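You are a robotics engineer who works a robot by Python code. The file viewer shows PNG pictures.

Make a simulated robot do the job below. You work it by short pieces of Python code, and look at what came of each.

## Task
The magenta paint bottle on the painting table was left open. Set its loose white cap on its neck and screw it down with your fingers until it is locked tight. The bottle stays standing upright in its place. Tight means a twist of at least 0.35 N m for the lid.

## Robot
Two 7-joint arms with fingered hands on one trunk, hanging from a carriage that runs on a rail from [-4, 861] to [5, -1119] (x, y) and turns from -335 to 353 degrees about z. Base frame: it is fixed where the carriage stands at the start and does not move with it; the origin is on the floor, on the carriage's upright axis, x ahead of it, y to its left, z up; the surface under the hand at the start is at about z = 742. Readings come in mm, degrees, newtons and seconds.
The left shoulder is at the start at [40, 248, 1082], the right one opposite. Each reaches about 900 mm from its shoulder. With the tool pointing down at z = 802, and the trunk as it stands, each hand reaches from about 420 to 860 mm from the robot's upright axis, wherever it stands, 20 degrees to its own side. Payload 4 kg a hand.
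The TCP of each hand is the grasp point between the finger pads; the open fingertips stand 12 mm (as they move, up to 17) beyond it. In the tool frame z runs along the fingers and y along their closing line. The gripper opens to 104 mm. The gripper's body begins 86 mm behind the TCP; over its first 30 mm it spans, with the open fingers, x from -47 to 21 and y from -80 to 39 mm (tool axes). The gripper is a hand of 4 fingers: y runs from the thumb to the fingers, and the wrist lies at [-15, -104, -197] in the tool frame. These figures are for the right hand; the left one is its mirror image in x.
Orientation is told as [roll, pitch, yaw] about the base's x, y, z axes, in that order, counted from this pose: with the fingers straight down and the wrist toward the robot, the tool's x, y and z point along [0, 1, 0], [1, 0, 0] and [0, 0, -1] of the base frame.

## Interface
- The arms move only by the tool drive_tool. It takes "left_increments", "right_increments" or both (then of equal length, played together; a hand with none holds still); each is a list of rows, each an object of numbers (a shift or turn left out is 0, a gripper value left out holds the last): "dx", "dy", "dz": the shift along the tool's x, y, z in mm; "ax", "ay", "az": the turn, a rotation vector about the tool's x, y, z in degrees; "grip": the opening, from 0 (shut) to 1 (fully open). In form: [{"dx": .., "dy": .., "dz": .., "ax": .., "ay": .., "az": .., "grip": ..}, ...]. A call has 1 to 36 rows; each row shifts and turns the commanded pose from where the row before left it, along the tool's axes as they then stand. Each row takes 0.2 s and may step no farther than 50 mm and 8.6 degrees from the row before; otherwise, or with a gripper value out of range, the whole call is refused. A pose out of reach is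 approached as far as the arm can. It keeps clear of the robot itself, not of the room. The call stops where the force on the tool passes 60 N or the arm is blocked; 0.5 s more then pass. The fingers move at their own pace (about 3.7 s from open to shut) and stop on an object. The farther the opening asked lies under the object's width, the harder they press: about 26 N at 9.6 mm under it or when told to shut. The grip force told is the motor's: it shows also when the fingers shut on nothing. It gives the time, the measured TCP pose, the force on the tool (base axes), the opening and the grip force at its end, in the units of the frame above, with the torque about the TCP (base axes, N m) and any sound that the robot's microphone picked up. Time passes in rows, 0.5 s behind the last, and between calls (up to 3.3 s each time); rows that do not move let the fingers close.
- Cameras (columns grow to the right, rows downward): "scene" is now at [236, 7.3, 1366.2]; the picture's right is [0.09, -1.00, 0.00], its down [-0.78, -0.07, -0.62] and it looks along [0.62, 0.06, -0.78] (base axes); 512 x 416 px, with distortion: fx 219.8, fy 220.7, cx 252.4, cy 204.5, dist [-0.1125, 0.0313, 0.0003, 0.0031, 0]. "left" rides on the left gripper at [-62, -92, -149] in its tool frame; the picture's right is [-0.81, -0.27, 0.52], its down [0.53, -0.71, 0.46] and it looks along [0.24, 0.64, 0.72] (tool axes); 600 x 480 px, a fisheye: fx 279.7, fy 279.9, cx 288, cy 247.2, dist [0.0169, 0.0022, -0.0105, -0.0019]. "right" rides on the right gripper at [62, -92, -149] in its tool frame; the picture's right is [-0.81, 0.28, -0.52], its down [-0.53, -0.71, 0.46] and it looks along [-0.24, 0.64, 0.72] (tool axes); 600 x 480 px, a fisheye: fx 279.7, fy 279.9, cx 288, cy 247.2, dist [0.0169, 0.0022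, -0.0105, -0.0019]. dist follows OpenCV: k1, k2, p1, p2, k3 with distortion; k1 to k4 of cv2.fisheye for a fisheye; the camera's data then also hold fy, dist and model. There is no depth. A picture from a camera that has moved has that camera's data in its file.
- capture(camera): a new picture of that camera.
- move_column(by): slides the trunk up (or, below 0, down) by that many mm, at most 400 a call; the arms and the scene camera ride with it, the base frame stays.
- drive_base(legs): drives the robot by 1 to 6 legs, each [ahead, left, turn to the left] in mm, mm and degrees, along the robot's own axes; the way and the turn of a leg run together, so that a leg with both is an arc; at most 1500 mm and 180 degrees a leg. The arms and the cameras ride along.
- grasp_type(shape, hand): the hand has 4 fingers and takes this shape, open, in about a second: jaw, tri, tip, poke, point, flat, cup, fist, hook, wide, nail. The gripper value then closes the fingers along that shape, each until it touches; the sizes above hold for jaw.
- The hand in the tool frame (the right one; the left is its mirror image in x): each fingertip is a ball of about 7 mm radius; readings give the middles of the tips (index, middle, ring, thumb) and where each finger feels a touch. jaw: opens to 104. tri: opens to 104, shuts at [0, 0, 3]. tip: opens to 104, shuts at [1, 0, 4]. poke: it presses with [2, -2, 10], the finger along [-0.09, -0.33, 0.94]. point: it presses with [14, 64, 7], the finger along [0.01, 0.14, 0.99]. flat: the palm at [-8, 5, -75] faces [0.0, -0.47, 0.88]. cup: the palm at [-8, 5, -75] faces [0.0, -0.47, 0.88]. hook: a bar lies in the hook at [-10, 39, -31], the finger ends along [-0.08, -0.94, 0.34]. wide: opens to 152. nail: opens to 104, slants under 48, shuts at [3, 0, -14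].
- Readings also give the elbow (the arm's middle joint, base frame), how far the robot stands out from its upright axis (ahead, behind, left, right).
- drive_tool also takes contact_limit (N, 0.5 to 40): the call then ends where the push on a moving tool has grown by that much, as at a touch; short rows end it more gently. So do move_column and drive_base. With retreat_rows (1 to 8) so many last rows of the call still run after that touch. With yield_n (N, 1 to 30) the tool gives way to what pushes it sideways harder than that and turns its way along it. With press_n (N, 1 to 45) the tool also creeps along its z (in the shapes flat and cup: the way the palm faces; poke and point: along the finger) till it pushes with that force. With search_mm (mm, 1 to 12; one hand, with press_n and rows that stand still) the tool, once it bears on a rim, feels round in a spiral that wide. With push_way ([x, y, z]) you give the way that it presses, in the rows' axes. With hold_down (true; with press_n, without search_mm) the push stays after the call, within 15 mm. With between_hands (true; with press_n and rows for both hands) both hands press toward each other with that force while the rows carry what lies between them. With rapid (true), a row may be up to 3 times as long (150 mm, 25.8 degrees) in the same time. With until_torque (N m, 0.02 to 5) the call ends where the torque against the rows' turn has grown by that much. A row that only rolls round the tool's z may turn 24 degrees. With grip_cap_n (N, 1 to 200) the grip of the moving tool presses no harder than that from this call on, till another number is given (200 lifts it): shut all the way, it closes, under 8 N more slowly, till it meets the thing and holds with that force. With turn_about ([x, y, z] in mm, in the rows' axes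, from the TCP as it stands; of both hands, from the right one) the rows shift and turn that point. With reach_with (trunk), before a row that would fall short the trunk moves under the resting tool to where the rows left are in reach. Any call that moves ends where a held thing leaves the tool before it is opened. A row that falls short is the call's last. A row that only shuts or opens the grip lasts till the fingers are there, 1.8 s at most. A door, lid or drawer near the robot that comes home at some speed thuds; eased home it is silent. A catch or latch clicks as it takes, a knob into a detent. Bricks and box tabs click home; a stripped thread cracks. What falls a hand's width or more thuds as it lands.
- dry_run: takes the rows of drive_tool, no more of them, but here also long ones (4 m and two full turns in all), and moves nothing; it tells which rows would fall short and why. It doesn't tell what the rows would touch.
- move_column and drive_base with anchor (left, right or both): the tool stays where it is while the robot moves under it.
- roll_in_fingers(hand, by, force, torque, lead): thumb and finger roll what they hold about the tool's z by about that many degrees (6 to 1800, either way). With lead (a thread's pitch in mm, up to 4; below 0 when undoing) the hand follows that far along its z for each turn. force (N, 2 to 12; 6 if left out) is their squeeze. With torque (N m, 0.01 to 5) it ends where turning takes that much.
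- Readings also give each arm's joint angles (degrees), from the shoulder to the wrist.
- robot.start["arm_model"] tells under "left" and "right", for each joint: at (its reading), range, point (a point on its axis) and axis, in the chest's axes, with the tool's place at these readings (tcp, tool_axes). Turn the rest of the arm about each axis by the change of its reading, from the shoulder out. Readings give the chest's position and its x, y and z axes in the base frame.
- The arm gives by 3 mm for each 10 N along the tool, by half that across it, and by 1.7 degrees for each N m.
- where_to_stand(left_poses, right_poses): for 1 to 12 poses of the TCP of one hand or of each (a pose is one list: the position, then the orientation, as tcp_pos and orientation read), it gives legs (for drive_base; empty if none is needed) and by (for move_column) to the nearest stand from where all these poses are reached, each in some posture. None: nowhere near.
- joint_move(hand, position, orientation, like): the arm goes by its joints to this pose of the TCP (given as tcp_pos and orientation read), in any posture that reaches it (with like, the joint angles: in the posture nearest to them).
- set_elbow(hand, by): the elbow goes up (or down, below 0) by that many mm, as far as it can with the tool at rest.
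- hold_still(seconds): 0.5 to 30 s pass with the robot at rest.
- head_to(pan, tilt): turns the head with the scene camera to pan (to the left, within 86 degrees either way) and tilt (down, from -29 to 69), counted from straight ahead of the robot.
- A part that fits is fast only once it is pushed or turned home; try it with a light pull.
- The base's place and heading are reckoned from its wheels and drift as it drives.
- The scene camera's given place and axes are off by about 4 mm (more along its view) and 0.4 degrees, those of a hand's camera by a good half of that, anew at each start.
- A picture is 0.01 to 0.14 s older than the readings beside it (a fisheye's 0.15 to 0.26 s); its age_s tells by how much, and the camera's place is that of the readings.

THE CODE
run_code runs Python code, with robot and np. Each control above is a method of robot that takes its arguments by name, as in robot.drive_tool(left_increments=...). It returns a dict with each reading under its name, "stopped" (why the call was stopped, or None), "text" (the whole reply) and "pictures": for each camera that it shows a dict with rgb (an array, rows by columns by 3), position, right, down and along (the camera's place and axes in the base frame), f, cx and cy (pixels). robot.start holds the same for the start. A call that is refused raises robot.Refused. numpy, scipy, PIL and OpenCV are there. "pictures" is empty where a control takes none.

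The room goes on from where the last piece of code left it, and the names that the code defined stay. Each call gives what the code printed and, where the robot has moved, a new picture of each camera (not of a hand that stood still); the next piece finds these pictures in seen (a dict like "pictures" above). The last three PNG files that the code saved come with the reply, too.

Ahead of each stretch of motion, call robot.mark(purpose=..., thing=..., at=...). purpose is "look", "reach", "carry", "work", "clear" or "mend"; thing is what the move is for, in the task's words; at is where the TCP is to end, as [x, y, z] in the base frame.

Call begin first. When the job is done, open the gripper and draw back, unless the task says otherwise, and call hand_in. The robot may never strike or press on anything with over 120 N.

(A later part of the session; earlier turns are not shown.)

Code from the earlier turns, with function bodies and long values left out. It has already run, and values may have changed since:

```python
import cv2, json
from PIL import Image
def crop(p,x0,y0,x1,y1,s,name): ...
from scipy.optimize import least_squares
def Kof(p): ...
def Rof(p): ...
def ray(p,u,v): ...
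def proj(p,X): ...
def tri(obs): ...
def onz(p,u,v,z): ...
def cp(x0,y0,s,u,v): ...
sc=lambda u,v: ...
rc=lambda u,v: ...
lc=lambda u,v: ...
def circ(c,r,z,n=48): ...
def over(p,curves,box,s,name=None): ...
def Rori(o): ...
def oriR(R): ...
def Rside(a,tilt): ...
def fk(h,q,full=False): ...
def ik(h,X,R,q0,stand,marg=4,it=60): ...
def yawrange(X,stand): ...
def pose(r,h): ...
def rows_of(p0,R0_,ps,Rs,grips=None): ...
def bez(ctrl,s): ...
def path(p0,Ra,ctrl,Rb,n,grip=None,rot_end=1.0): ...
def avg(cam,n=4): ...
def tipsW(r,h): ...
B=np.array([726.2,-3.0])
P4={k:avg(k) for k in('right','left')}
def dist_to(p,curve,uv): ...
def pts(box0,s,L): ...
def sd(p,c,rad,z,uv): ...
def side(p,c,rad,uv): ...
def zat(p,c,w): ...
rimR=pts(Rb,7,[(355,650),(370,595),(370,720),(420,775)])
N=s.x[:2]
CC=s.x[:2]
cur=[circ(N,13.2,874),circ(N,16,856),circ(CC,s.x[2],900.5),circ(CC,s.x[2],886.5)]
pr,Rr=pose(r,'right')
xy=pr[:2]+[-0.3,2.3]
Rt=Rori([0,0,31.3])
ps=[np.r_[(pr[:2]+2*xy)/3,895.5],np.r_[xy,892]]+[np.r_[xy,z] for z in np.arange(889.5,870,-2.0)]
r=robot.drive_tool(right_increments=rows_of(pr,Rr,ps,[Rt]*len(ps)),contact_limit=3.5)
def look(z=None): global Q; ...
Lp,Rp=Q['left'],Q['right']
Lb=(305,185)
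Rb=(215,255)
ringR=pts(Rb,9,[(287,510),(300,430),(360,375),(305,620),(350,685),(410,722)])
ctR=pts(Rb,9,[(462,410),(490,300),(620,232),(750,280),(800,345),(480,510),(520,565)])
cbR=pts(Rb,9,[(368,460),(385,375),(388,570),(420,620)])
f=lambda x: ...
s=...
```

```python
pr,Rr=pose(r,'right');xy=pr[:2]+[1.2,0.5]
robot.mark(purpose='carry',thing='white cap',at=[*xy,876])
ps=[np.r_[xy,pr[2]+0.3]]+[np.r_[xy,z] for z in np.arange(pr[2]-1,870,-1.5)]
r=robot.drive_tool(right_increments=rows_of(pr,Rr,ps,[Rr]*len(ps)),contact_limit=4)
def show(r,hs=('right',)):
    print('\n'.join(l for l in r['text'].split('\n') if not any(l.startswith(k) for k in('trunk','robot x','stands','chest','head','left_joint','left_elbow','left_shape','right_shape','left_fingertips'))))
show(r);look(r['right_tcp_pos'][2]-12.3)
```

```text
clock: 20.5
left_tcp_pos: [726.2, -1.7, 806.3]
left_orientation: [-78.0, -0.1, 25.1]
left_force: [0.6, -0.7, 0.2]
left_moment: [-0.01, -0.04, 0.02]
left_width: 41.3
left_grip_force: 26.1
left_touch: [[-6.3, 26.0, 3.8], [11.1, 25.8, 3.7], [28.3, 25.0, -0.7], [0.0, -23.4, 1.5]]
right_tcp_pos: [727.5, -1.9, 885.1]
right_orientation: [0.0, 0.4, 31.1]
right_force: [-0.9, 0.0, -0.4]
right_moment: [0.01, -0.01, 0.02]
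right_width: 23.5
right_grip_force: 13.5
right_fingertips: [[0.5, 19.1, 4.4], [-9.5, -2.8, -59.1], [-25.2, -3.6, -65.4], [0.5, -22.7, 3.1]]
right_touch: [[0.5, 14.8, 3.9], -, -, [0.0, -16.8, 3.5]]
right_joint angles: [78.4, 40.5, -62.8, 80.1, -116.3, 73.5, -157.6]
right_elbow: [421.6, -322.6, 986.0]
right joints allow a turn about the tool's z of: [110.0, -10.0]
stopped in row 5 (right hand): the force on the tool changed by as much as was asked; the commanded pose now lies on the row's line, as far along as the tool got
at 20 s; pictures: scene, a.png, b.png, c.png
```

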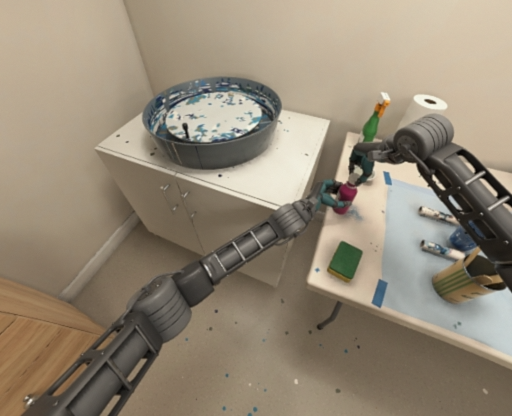

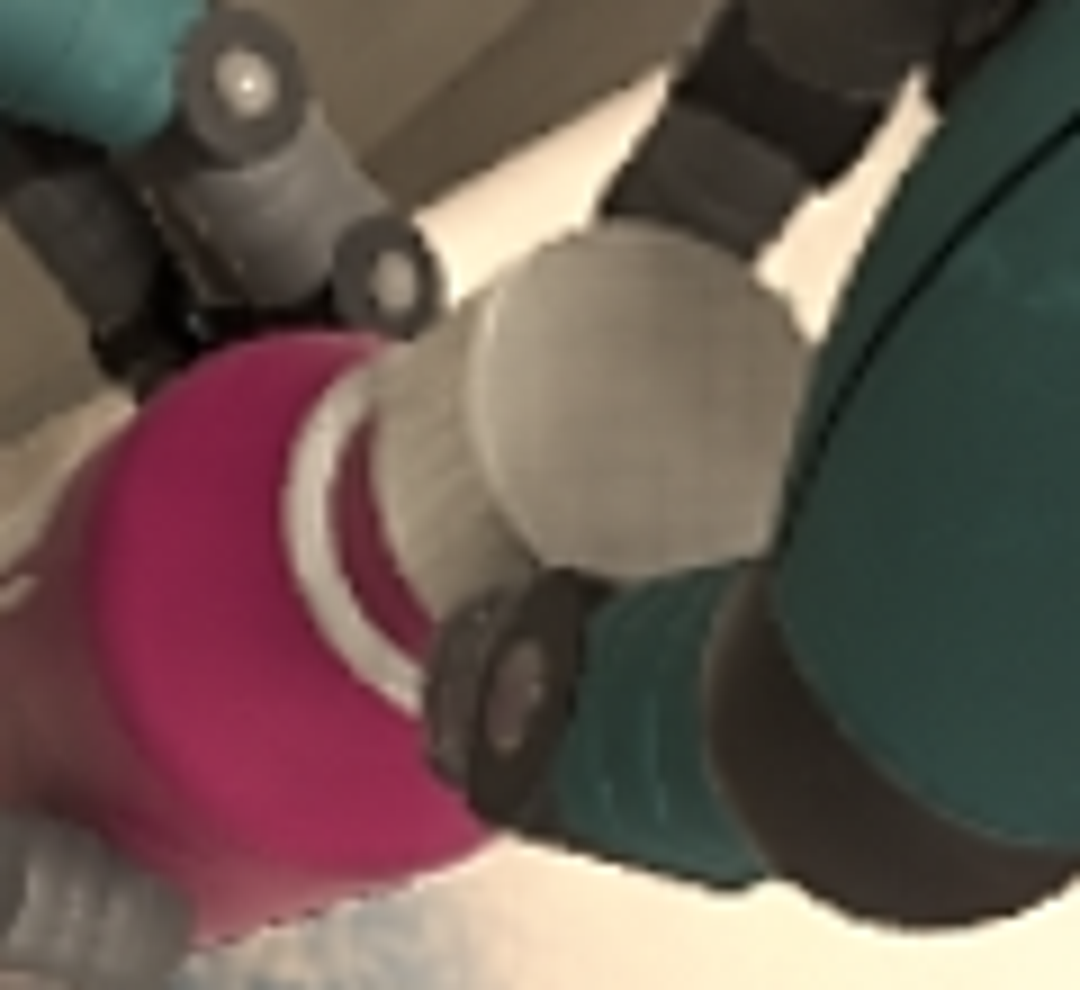

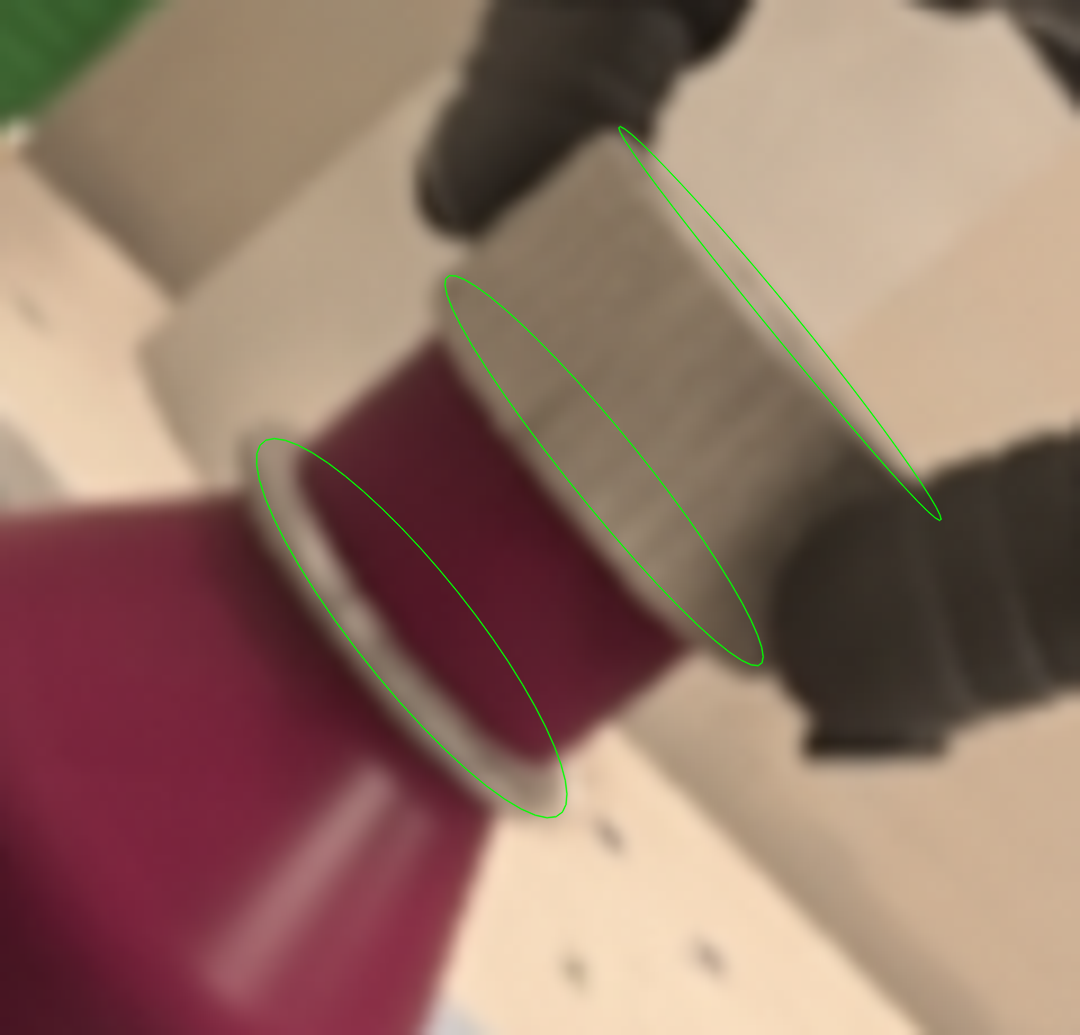

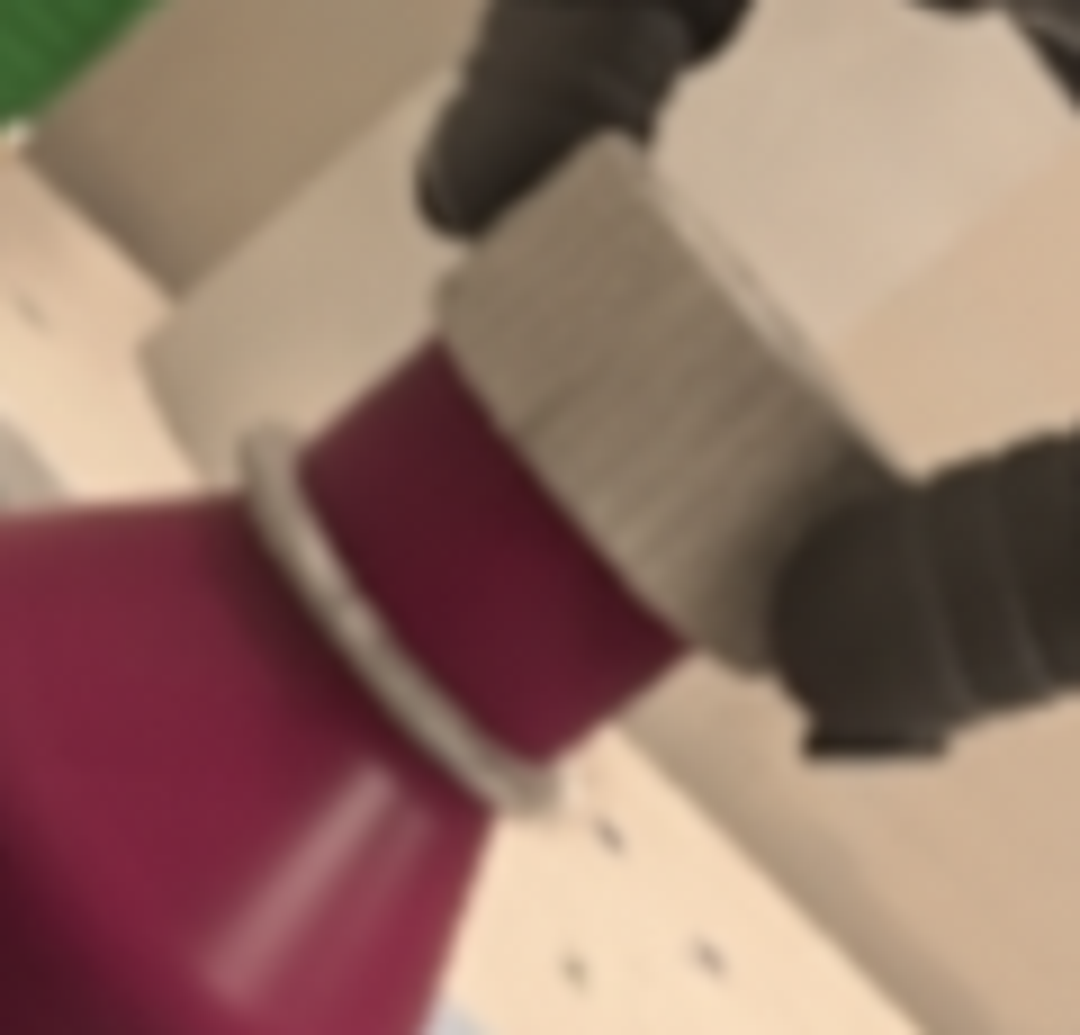

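```python
def rect(p,c,z0=848,z1=900,w=28,s=16,grid=True):
    o=np.array(p['position']);d=np.r_[c,0]-np.r_[o[:2],0];d/=np.linalg.norm(d);n=np.array([d[1],-d[0],0])
    U,V=np.meshgrid((np.arange(2*w*s)+.5)/s-w,z1-(np.arange(int((z1-z0)*s))+.5)/s)
    X=np.r_[c,0]+U[...,None]*n+V[...,None]*np.array([0,0,1.])
    uv=proj(p,X.reshape(-1,3)).reshape(*U.shape,2).astype(np.float32)
    im=cv2.remap(p['rgb'],uv[...,0],uv[...,1],cv2.INTER_CUBIC)
    im=np.clip((im.astype(float)-20)*1.35,0,255).astype(np.uint8)
    if grid:
        for z in range(int(np.ceil(z0/5)*5),int(z1),5):
            y=int((z1-z)*s);cv2.line(im,(0,y),(60,y),(0,120,0),1);cv2.putText(im,str(z),(2,y-2),0,0.5,(0,100,0),1)
            for u in range(-20,21,5):cv2.drawMarker(im,(int((u+w)*s),y),(0,255,0),cv2.MARKER_CROSS,7)
    return im
Q5=dict(Q)
Image.fromarray(rect(Q['left'],N)).save('a.png');Image.fromarray(rect(P4['left'],N,853,905)).save('b.png')
def plan(p,c,z,w=28,s=16):
    U,V=np.meshgrid((np.arange(2*w*s)+.5)/s-w,(np.arange(2*w*s)+.5)/s-w)
    X=np.stack([c[0]-V,c[1]-U,np.full_like(U,z)],-1)
    uv=proj(p,X.reshape(-1,3)).reshape(*U.shape,2).astype(np.float32)
    return cv2.remap(p['rgb'],uv[...,0],uv[...,1],cv2.INTER_CUBIC)
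Rp=Q['right']
ringR=pts(Rb,9,[(282,505),(297,425),(355,365),(302,612),(348,676),(410,712)])
ctR=pts(Rb,9,[(470,395),(497,290),(620,222),(750,262),(805,335),(485,490),(535,560)])
cbR=pts(Rb,9,[(368,440),(380,360),(392,550),(430,615)])
for nm,pp,rad,z in(('ring',ringR,16.6,856),('ct',ctR,15.7,887),('cb',cbR,16.6,872)):
    s=least_squares(lambda x:sd(Rp,x,rad,z,pp),N);print(nm,s.x,s.fun)
```

```text
ring [727.3  -2.7] [-0.3  0.1  0.   0.1  0.2 -0.2]
ct [727.8  -2.7] [-0.  -0.2 -0.2  0.8  0.3  0.6  0.4]
cb [727.8  -2.4] [-0.3  0.3 -0.2  0.3]
at 20 s; pictures: a.png, b.png
```

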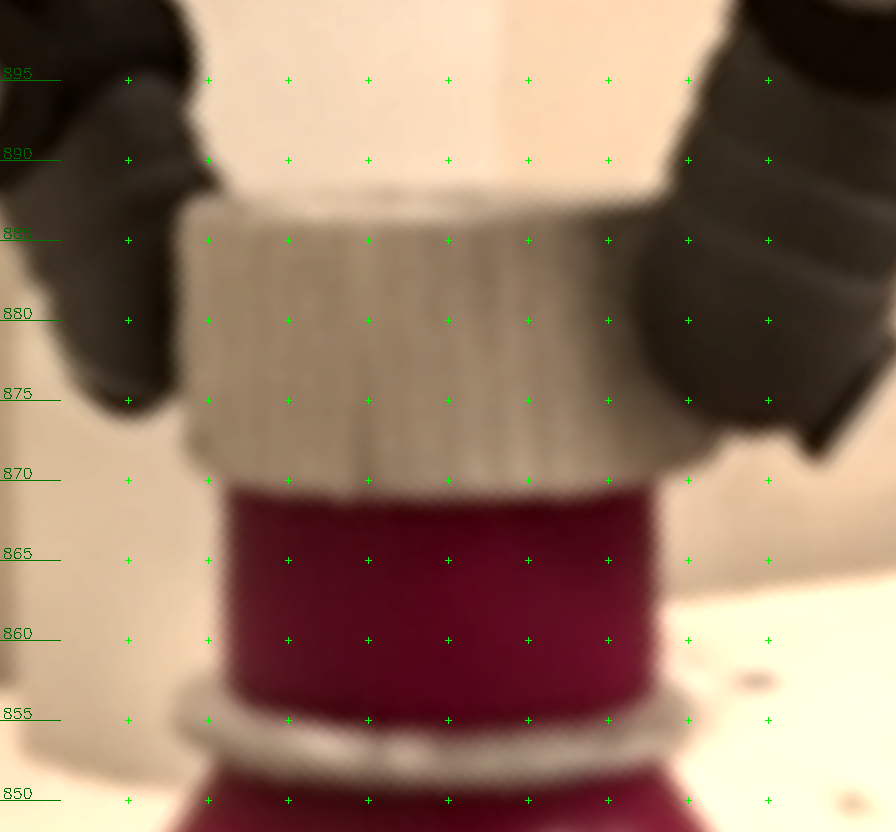

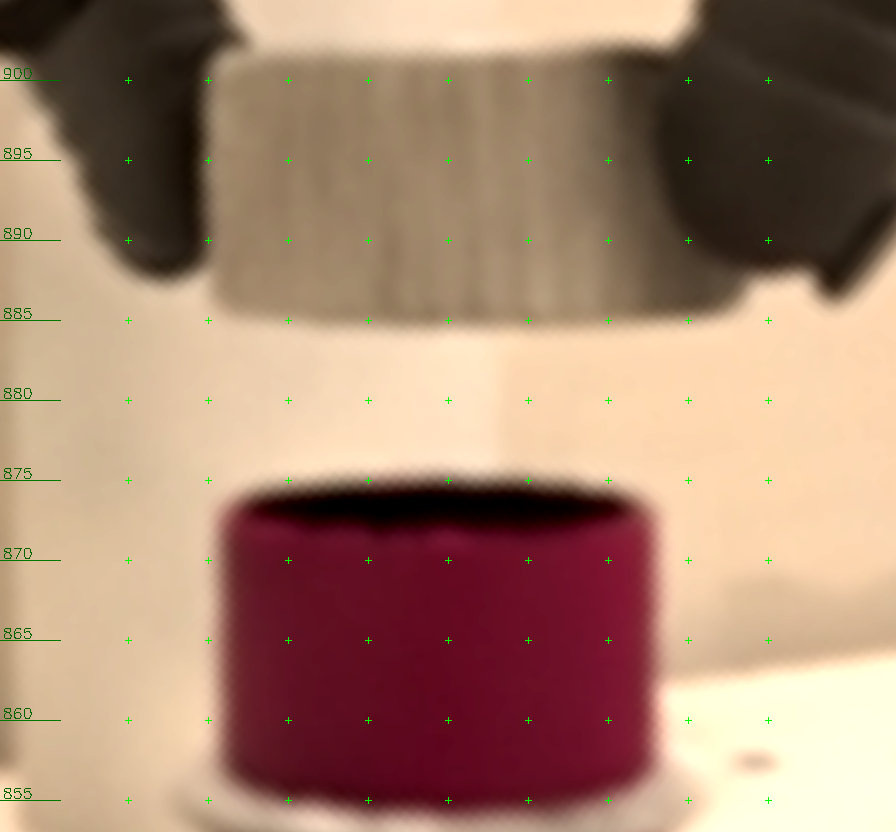

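```python
pr,Rr=pose(r,'right')
robot.mark(purpose='work',thing='white cap',at=[727.5,-1,877])
d=Rr.T@np.array([0.0,0.9,0])
r=robot.drive_tool(right_increments=[{'dx':float(d[0]),'dy':float(d[1])}]+[{}]*7,press_n=6)
show(r)
def look():
    global Q
    Q={k:avg(k) for k in('right','left')}
    crop(Q['right'],215,255,335,365,8,'a.png');Image.fromarray(rect(Q['left'],N)).save('b.png')
look()
```

```text
clock: 22.2
left_tcp_pos: [726.4, -1.7, 806.3]
left_orientation: [-78.0, -0.1, 25.1]
left_force: [-0.1, -0.3, 0.0]
left_mean force: [-0.39, 0.4, 0.28]
left_moment: [0.0, 0.04, 0.0]
left_width: 41.2
left_grip_force: 25.7
left_touch: [[-5.2, 25.8, 4.1], [10.8, 26.1, 3.6], [27.9, 25.2, -0.4], [0.4, -23.0, 2.2]]
right_tcp_pos: [727.8, -0.4, 876.2]
right_orientation: [0.1, 0.1, 31.1]
right_force: [-0.1, 0.2, 4.4]
right_mean force: [-0.25, -0.46, 2.71]
right_moment: [-0.01, -0.01, 0.0]
right_width: 23.5
right_grip_force: 14.0
right_fingertips: [[0.5, 19.1, 4.4], [-9.5, -2.8, -59.1], [-25.2, -3.6, -65.4], [0.5, -22.7, 3.1]]
right_touch: [[0.9, 14.4, 3.9], -, -, [0.0, -17.4, 3.1]]
right_joint angles: [77.6, 40.6, -63.1, 80.5, -116.9, 72.4, -157.2]
right_elbow: [421.8, -320.3, 980.1]
right joints allow a turn about the tool's z of: [110.0, -10.0]
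at 22 s; pictures: scene, right, a.png, b.png
```

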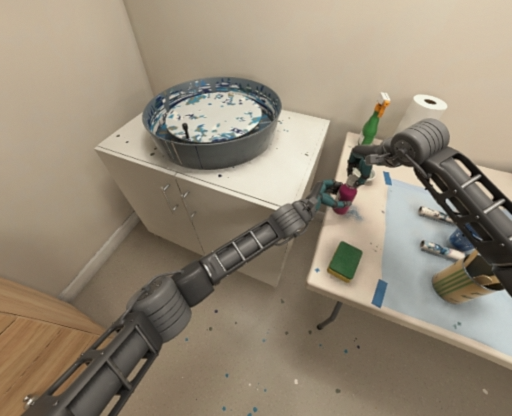

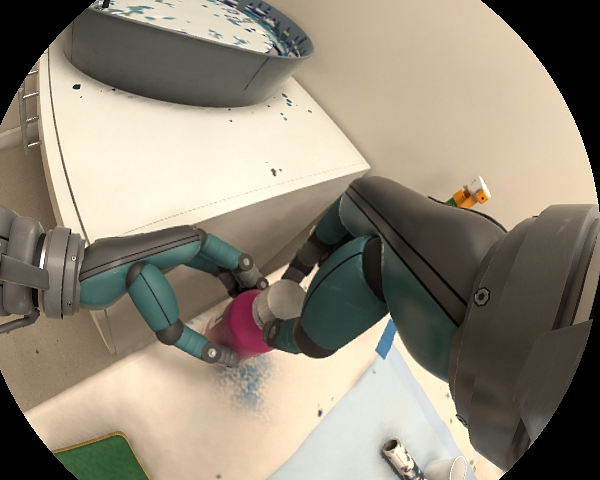

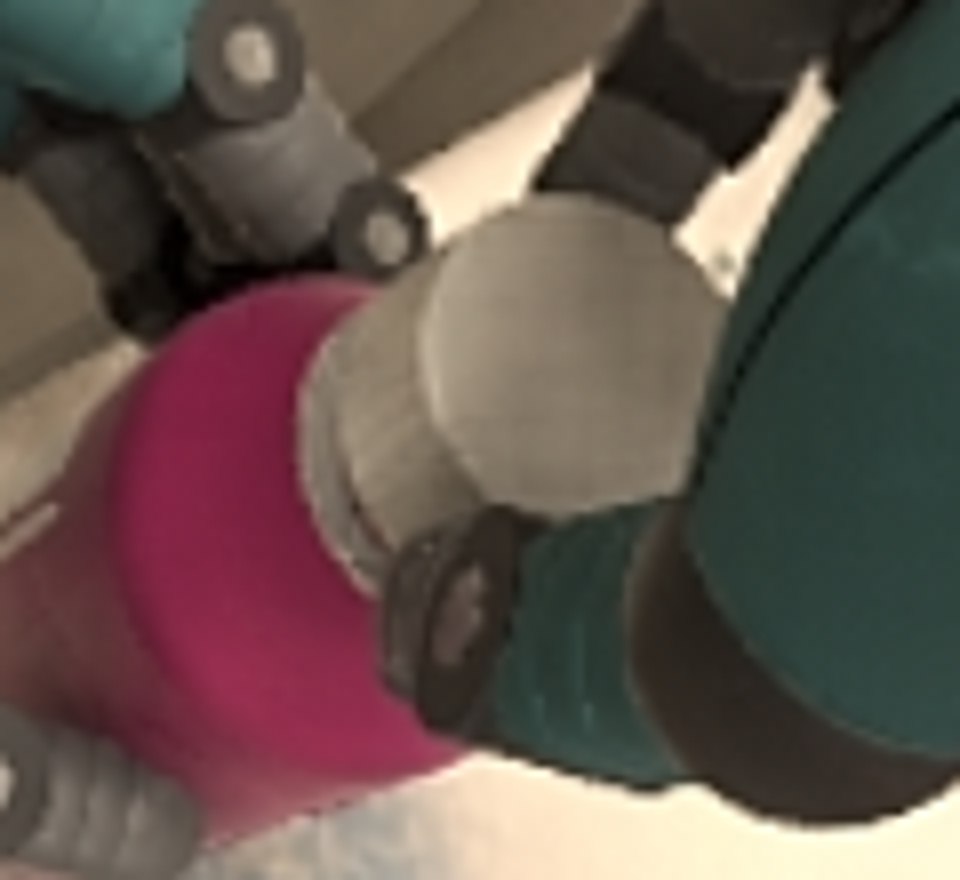

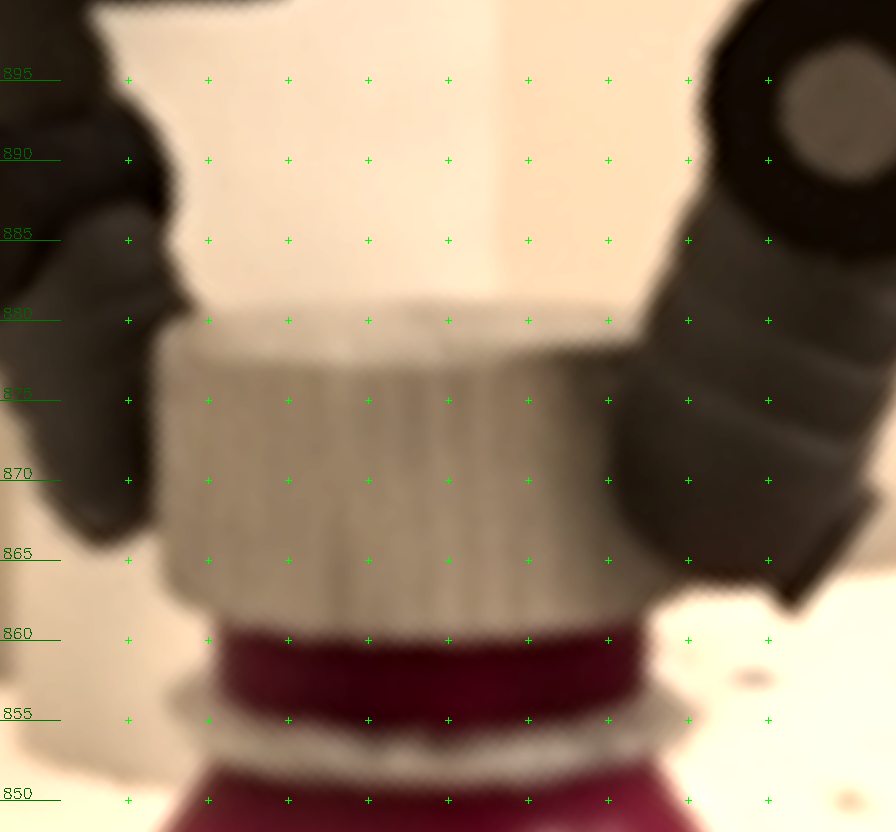

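```python
robot.mark(purpose='work',thing='white cap',at=[727.5,-1.5,875])
rows=[{'az':a} for a in (6,10,12,12,12,8)]
print(robot.dry_run(right_increments=rows+[{'az':20},{'az':20}])['text'])
r=robot.drive_tool(right_increments=rows,press_n=4,until_torque=0.25,turn_about=[0,-1.2,0])
show(r);look()
```

```text
every row is in reach
right fingertips at the last pose, as now bent (base frame): [[734.0, -18.0, 868.0], [718.0, -1.0, 931.0], [703.0, -6.0, 937.0], [720.0, 20.0, 869.0]]
clock: 23.9
left_tcp_pos: [726.3, -1.7, 806.3]
left_orientation: [-78.1, -0.1, 25.1]
left_force: [-1.8, 0.8, 0.6]
left_moment: [0.0, -0.03, -0.01]
left_width: 41.1
left_grip_force: 26.4
left_touch: [[-5.7, 26.6, 3.7], [11.1, 25.8, 4.0], [27.7, 25.2, -0.4], [0.6, -23.8, 1.8]]
right_tcp_pos: [728.7, -2.7, 876.5]
right_orientation: [0.4, 0.1, -28.8]
right_force: [1.1, -0.6, 3.5]
right_moment: [-0.03, -0.02, 0.02]
right_width: 24.0
right_grip_force: 14.0
right_fingertips: [[0.5, 19.1, 4.4], [-9.5, -2.8, -59.1], [-25.2, -3.6, -65.4], [0.2, -20.6, 3.2]]
right_touch: [[-0.2, 15.4, 4.8], -, -, [-0.6, -16.0, 2.4]]
right_joint angles: [82.5, 28.3, -69.9, 74.1, -138.8, 100.8, -98.2]
right_elbow: [437.7, -254.1, 993.8]
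right joints allow a turn about the tool's z of: [50.0, -70.0]
at 24 s; pictures: scene, right, a.png, b.png
```

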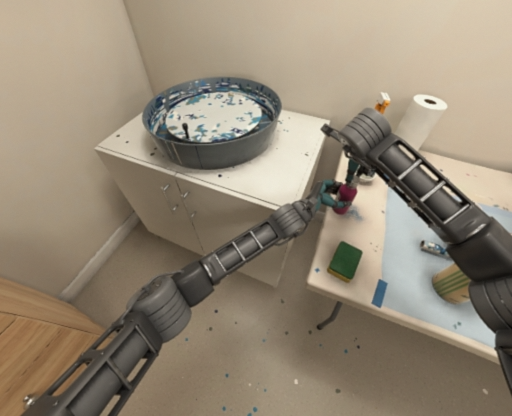

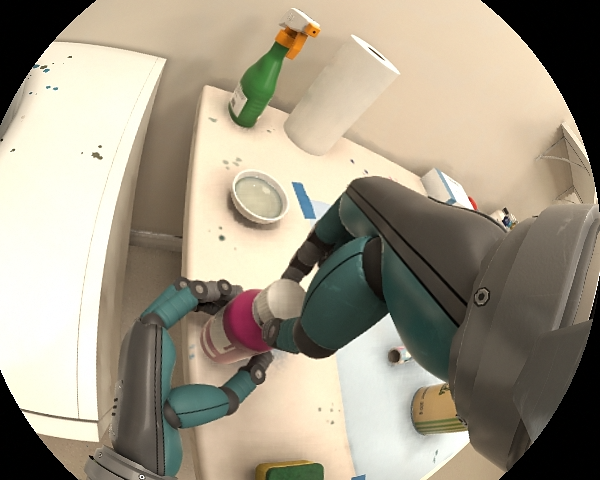

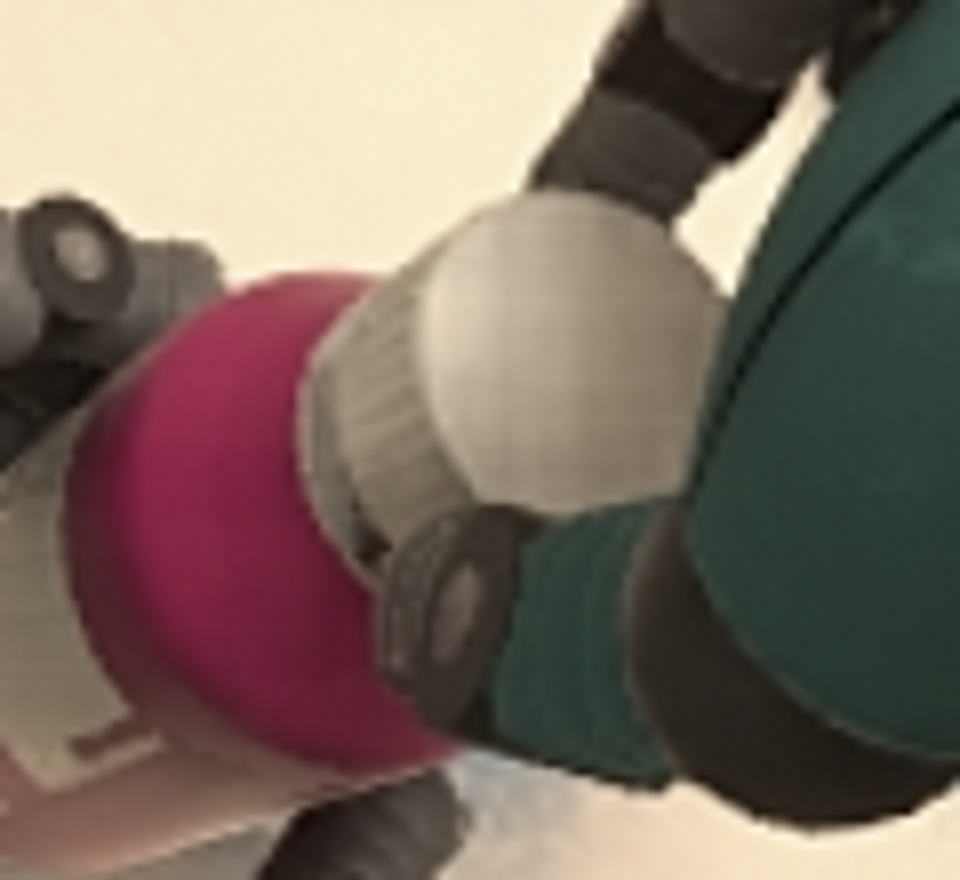

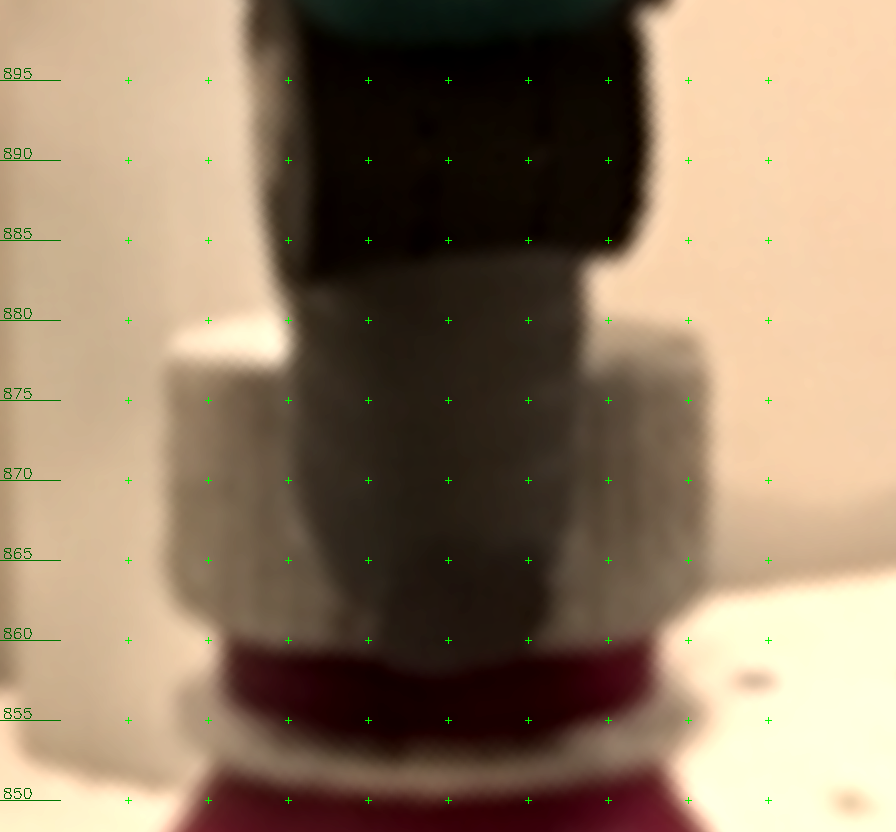

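```python
robot.mark(purpose='work',thing='white cap',at=[728,-2.5,873])
r=robot.roll_in_fingers(hand='right',by=420,force=8,torque=0.1,lead=3)
show(r);look()
```

```text
clock: 32.7
left_tcp_pos: [726.3, -1.6, 806.3]
left_orientation: [-78.0, -0.1, 25.1]
left_force: [0.0, 0.0, 0.8]
left_moment: [0.01, -0.03, -0.02]
left_width: 39.8
left_grip_force: 25.7
left_touch: [[-6.1, 25.6, 4.5], [10.5, 24.7, 4.0], [27.2, 24.4, 1.2], [0.2, -24.7, 2.0]]
right_tcp_pos: [726.9, -1.3, 873.4]
right_orientation: [0.1, 0.4, -29.1]
right_force: [-0.1, -0.5, -0.8]
right_moment: [-0.03, 0.0, 0.03]
right_width: 34.7
right_grip_force: 0.0
right_fingertips: [[0.3, 23.7, 3.8], [-8.2, -3.1, -51.9], [-25.6, -4.9, -59.2], [0.5, -24.6, 2.3]]
right_joint angles: [82.4, 27.9, -70.1, 73.6, -138.7, 101.1, -97.9]
right_elbow: [439.5, -251.7, 993.5]
fingers rolled: 160.0
strokes: 4
stopped: the twist at the wrist rose to the torque asked for
at 33 s; pictures: scene, right, a.png, b.png
```

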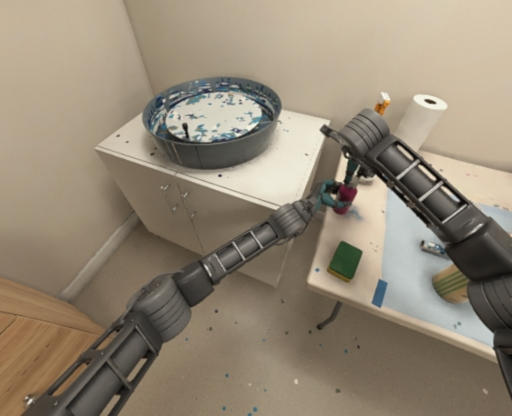

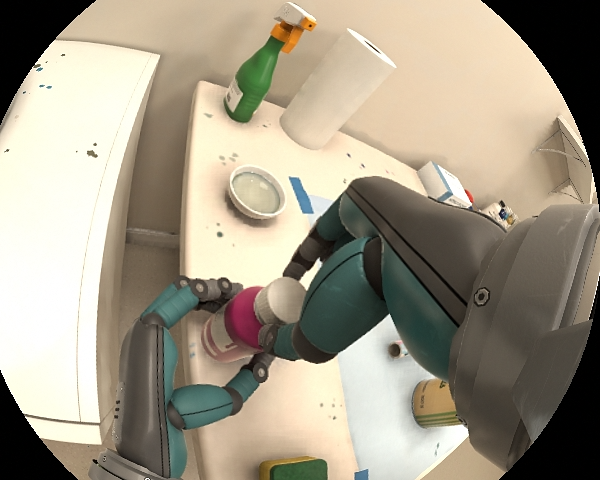

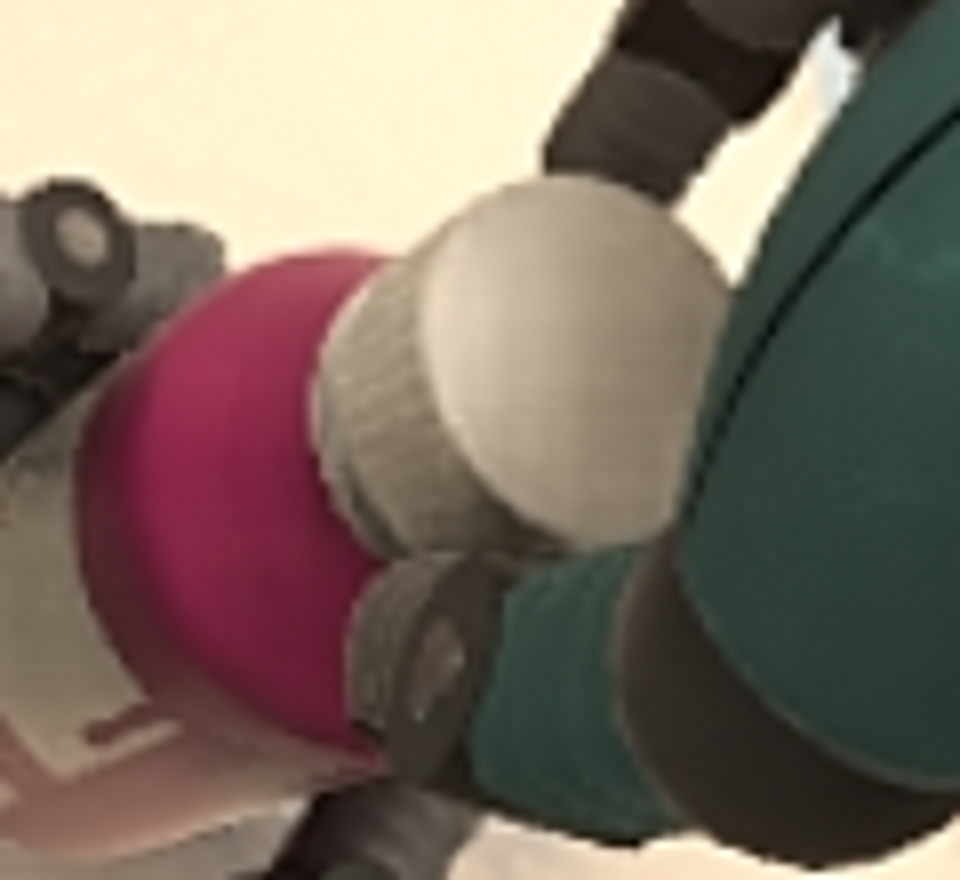

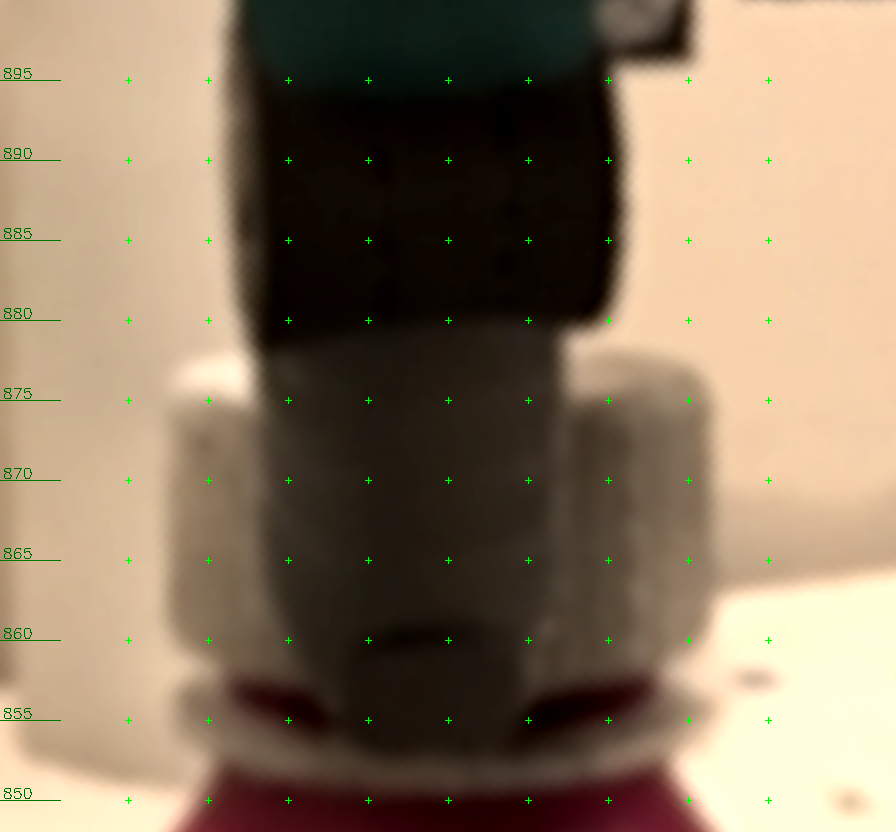

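```python
Q6=dict(Q)
pr,Rr=pose(r,'right')
tgt=pr+np.array([-0.5,-0.866,0])*1.2+[0,0,0.7]
robot.mark(purpose='work',thing='white cap',at=[float(v) for v in tgt])
ps=[pr+(tgt-pr)*k/4 for k in range(1,5)];Rs=[Rori([0,0,-29.1+y]) for y in (7,15,23,30)]
rows=rows_of(pr,Rr,ps,Rs)+[{'grip':0},{},{}]
r=robot.drive_tool(right_increments=rows,grip_cap_n=40)
show(r);look()
```

```text
clock: 35.4
left_tcp_pos: [726.1, -1.8, 806.4]
left_orientation: [-78.0, -0.1, 25.0]
left_force: [-0.7, -0.6, 1.2]
left_mean force: [-0.46, -0.18, 1.21]
left_moment: [0.0, -0.03, -0.05]
left_width: 39.8
left_grip_force: 24.2
left_touch: [[-5.8, 25.2, 3.5], [10.9, 24.8, 4.5], [27.0, 24.9, 0.1], [0.4, -23.7, 2.7]]
right_tcp_pos: [726.4, -1.7, 873.6]
right_orientation: [-0.1, -0.1, 1.1]
right_force: [1.5, 0.3, 1.0]
right_mean force: [0.15, -0.12, -0.15]
right_moment: [-0.02, -0.02, 0.04]
right_width: 23.9
right_grip_force: 25.9
right_fingertips: [[-0.2, 18.6, 3.8], [-7.7, -3.5, -53.9], [-24.8, -5.8, -63.7], [0.3, -21.2, 1.5]]
right_touch: [[-0.6, 15.7, 3.3], -, -, [-0.4, -15.7, 1.5]]
right_joint angles: [80.7, 37.2, -69.0, 82.6, -131.3, 84.4, -122.6]
right_elbow: [432.2, -302.3, 988.8]
right joints allow a turn about the tool's z of: [90.0, -40.0]
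at 35 s; pictures: scene, right, a.png, b.png
```

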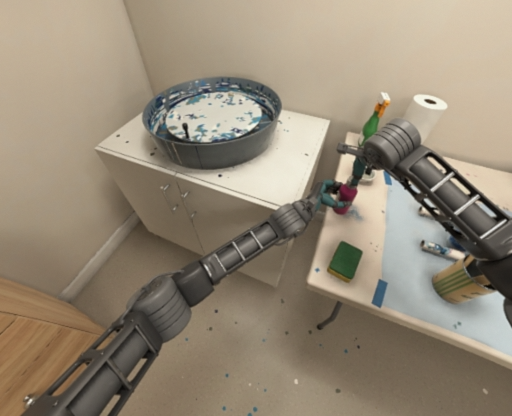

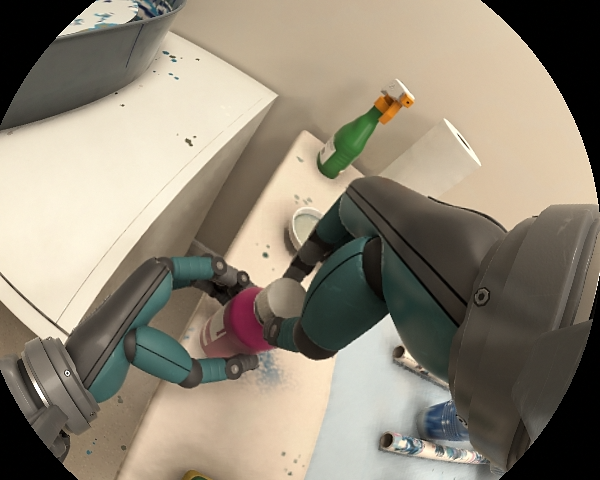

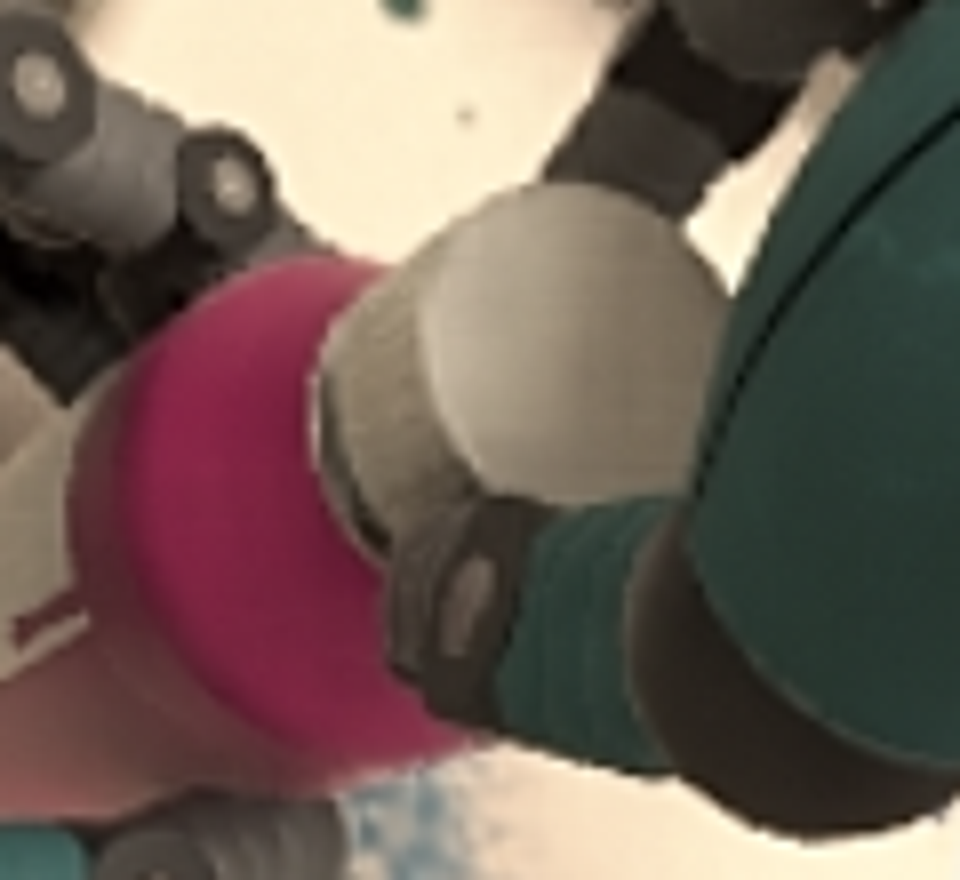

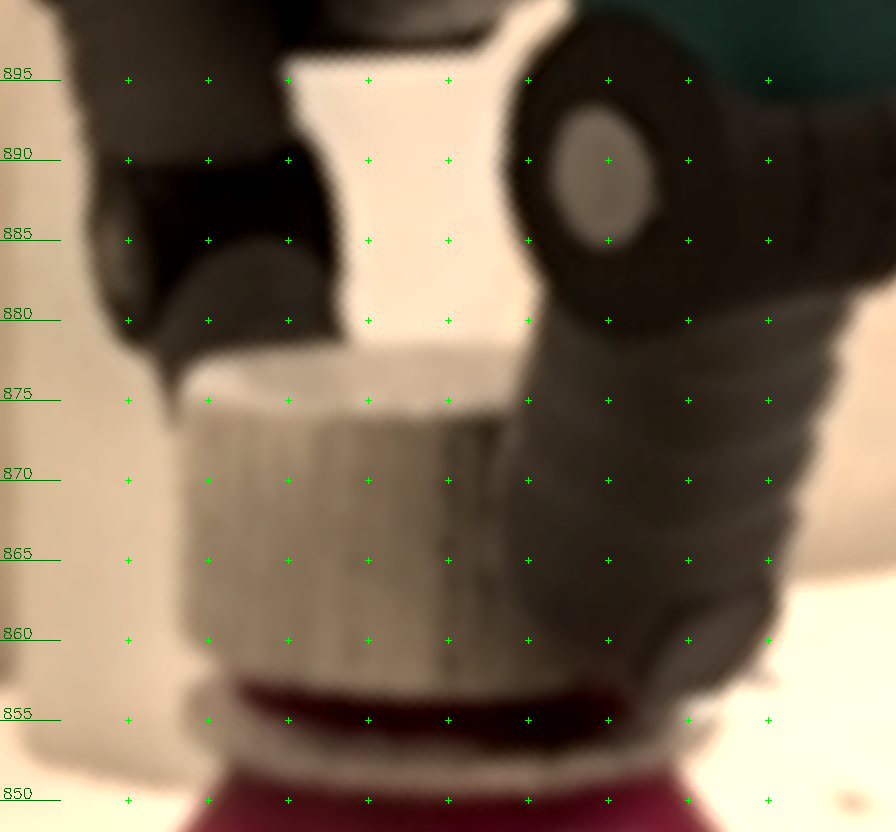

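```python
Q7=dict(Q)
robot.mark(purpose='work',thing='white cap',at=[726.4,-1.7,873.3])
r=robot.drive_tool(right_increments=[{'az':2.5,'dz':0.03}]*14,until_torque=0.47,turn_about=[0,-0.7,0])
show(r);look();Image.fromarray(np.hstack([Q7['left']['rgb'][180:400,190:440],Q['left']['rgb'][180:400,190:440]])).resize((1500,660),Image.BICUBIC).save('c.png')
```

```text
clock: 39.8
left_tcp_pos: [723.7, -2.5, 806.5]
left_orientation: [-78.0, -0.4, 23.4]
left_force: [-1.1, -0.5, 0.4]
left_moment: [0.01, -0.08, -0.47]
left_width: 40.3
left_grip_force: 24.6
left_touch: [[-6.4, 26.1, 4.3], [11.3, 26.2, 3.7], [26.7, 25.2, 1.0], [-0.9, -23.9, 3.4]]
right_tcp_pos: [727.0, -1.0, 873.7]
right_orientation: [0.0, -0.2, -25.7]
right_force: [0.7, 0.9, -0.1]
right_moment: [0.03, 0.02, 0.46]
right_width: 22.7
right_grip_force: 25.7
right_fingertips: [[-0.2, 18.6, 3.8], [-7.6, -2.0, -58.5], [-25.2, -4.1, -65.4], [1.0, -21.7, 2.9]]
right_touch: [[-1.3, 15.1, 3.8], -, -, [-1.5, -15.9, 2.5]]
right_joint angles: [83.9, 29.5, -72.8, 75.2, -136.5, 98.5, -99.2]
right_elbow: [436.7, -257.2, 999.5]
right joints allow a turn about the tool's z of: [60.0, -70.0]
stopped in row 12 (right hand): the torque grew by the amount asked; the commanded pose is now the measured one
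at 40 s; pictures: scene, right, a.png, b.png, c.png
```

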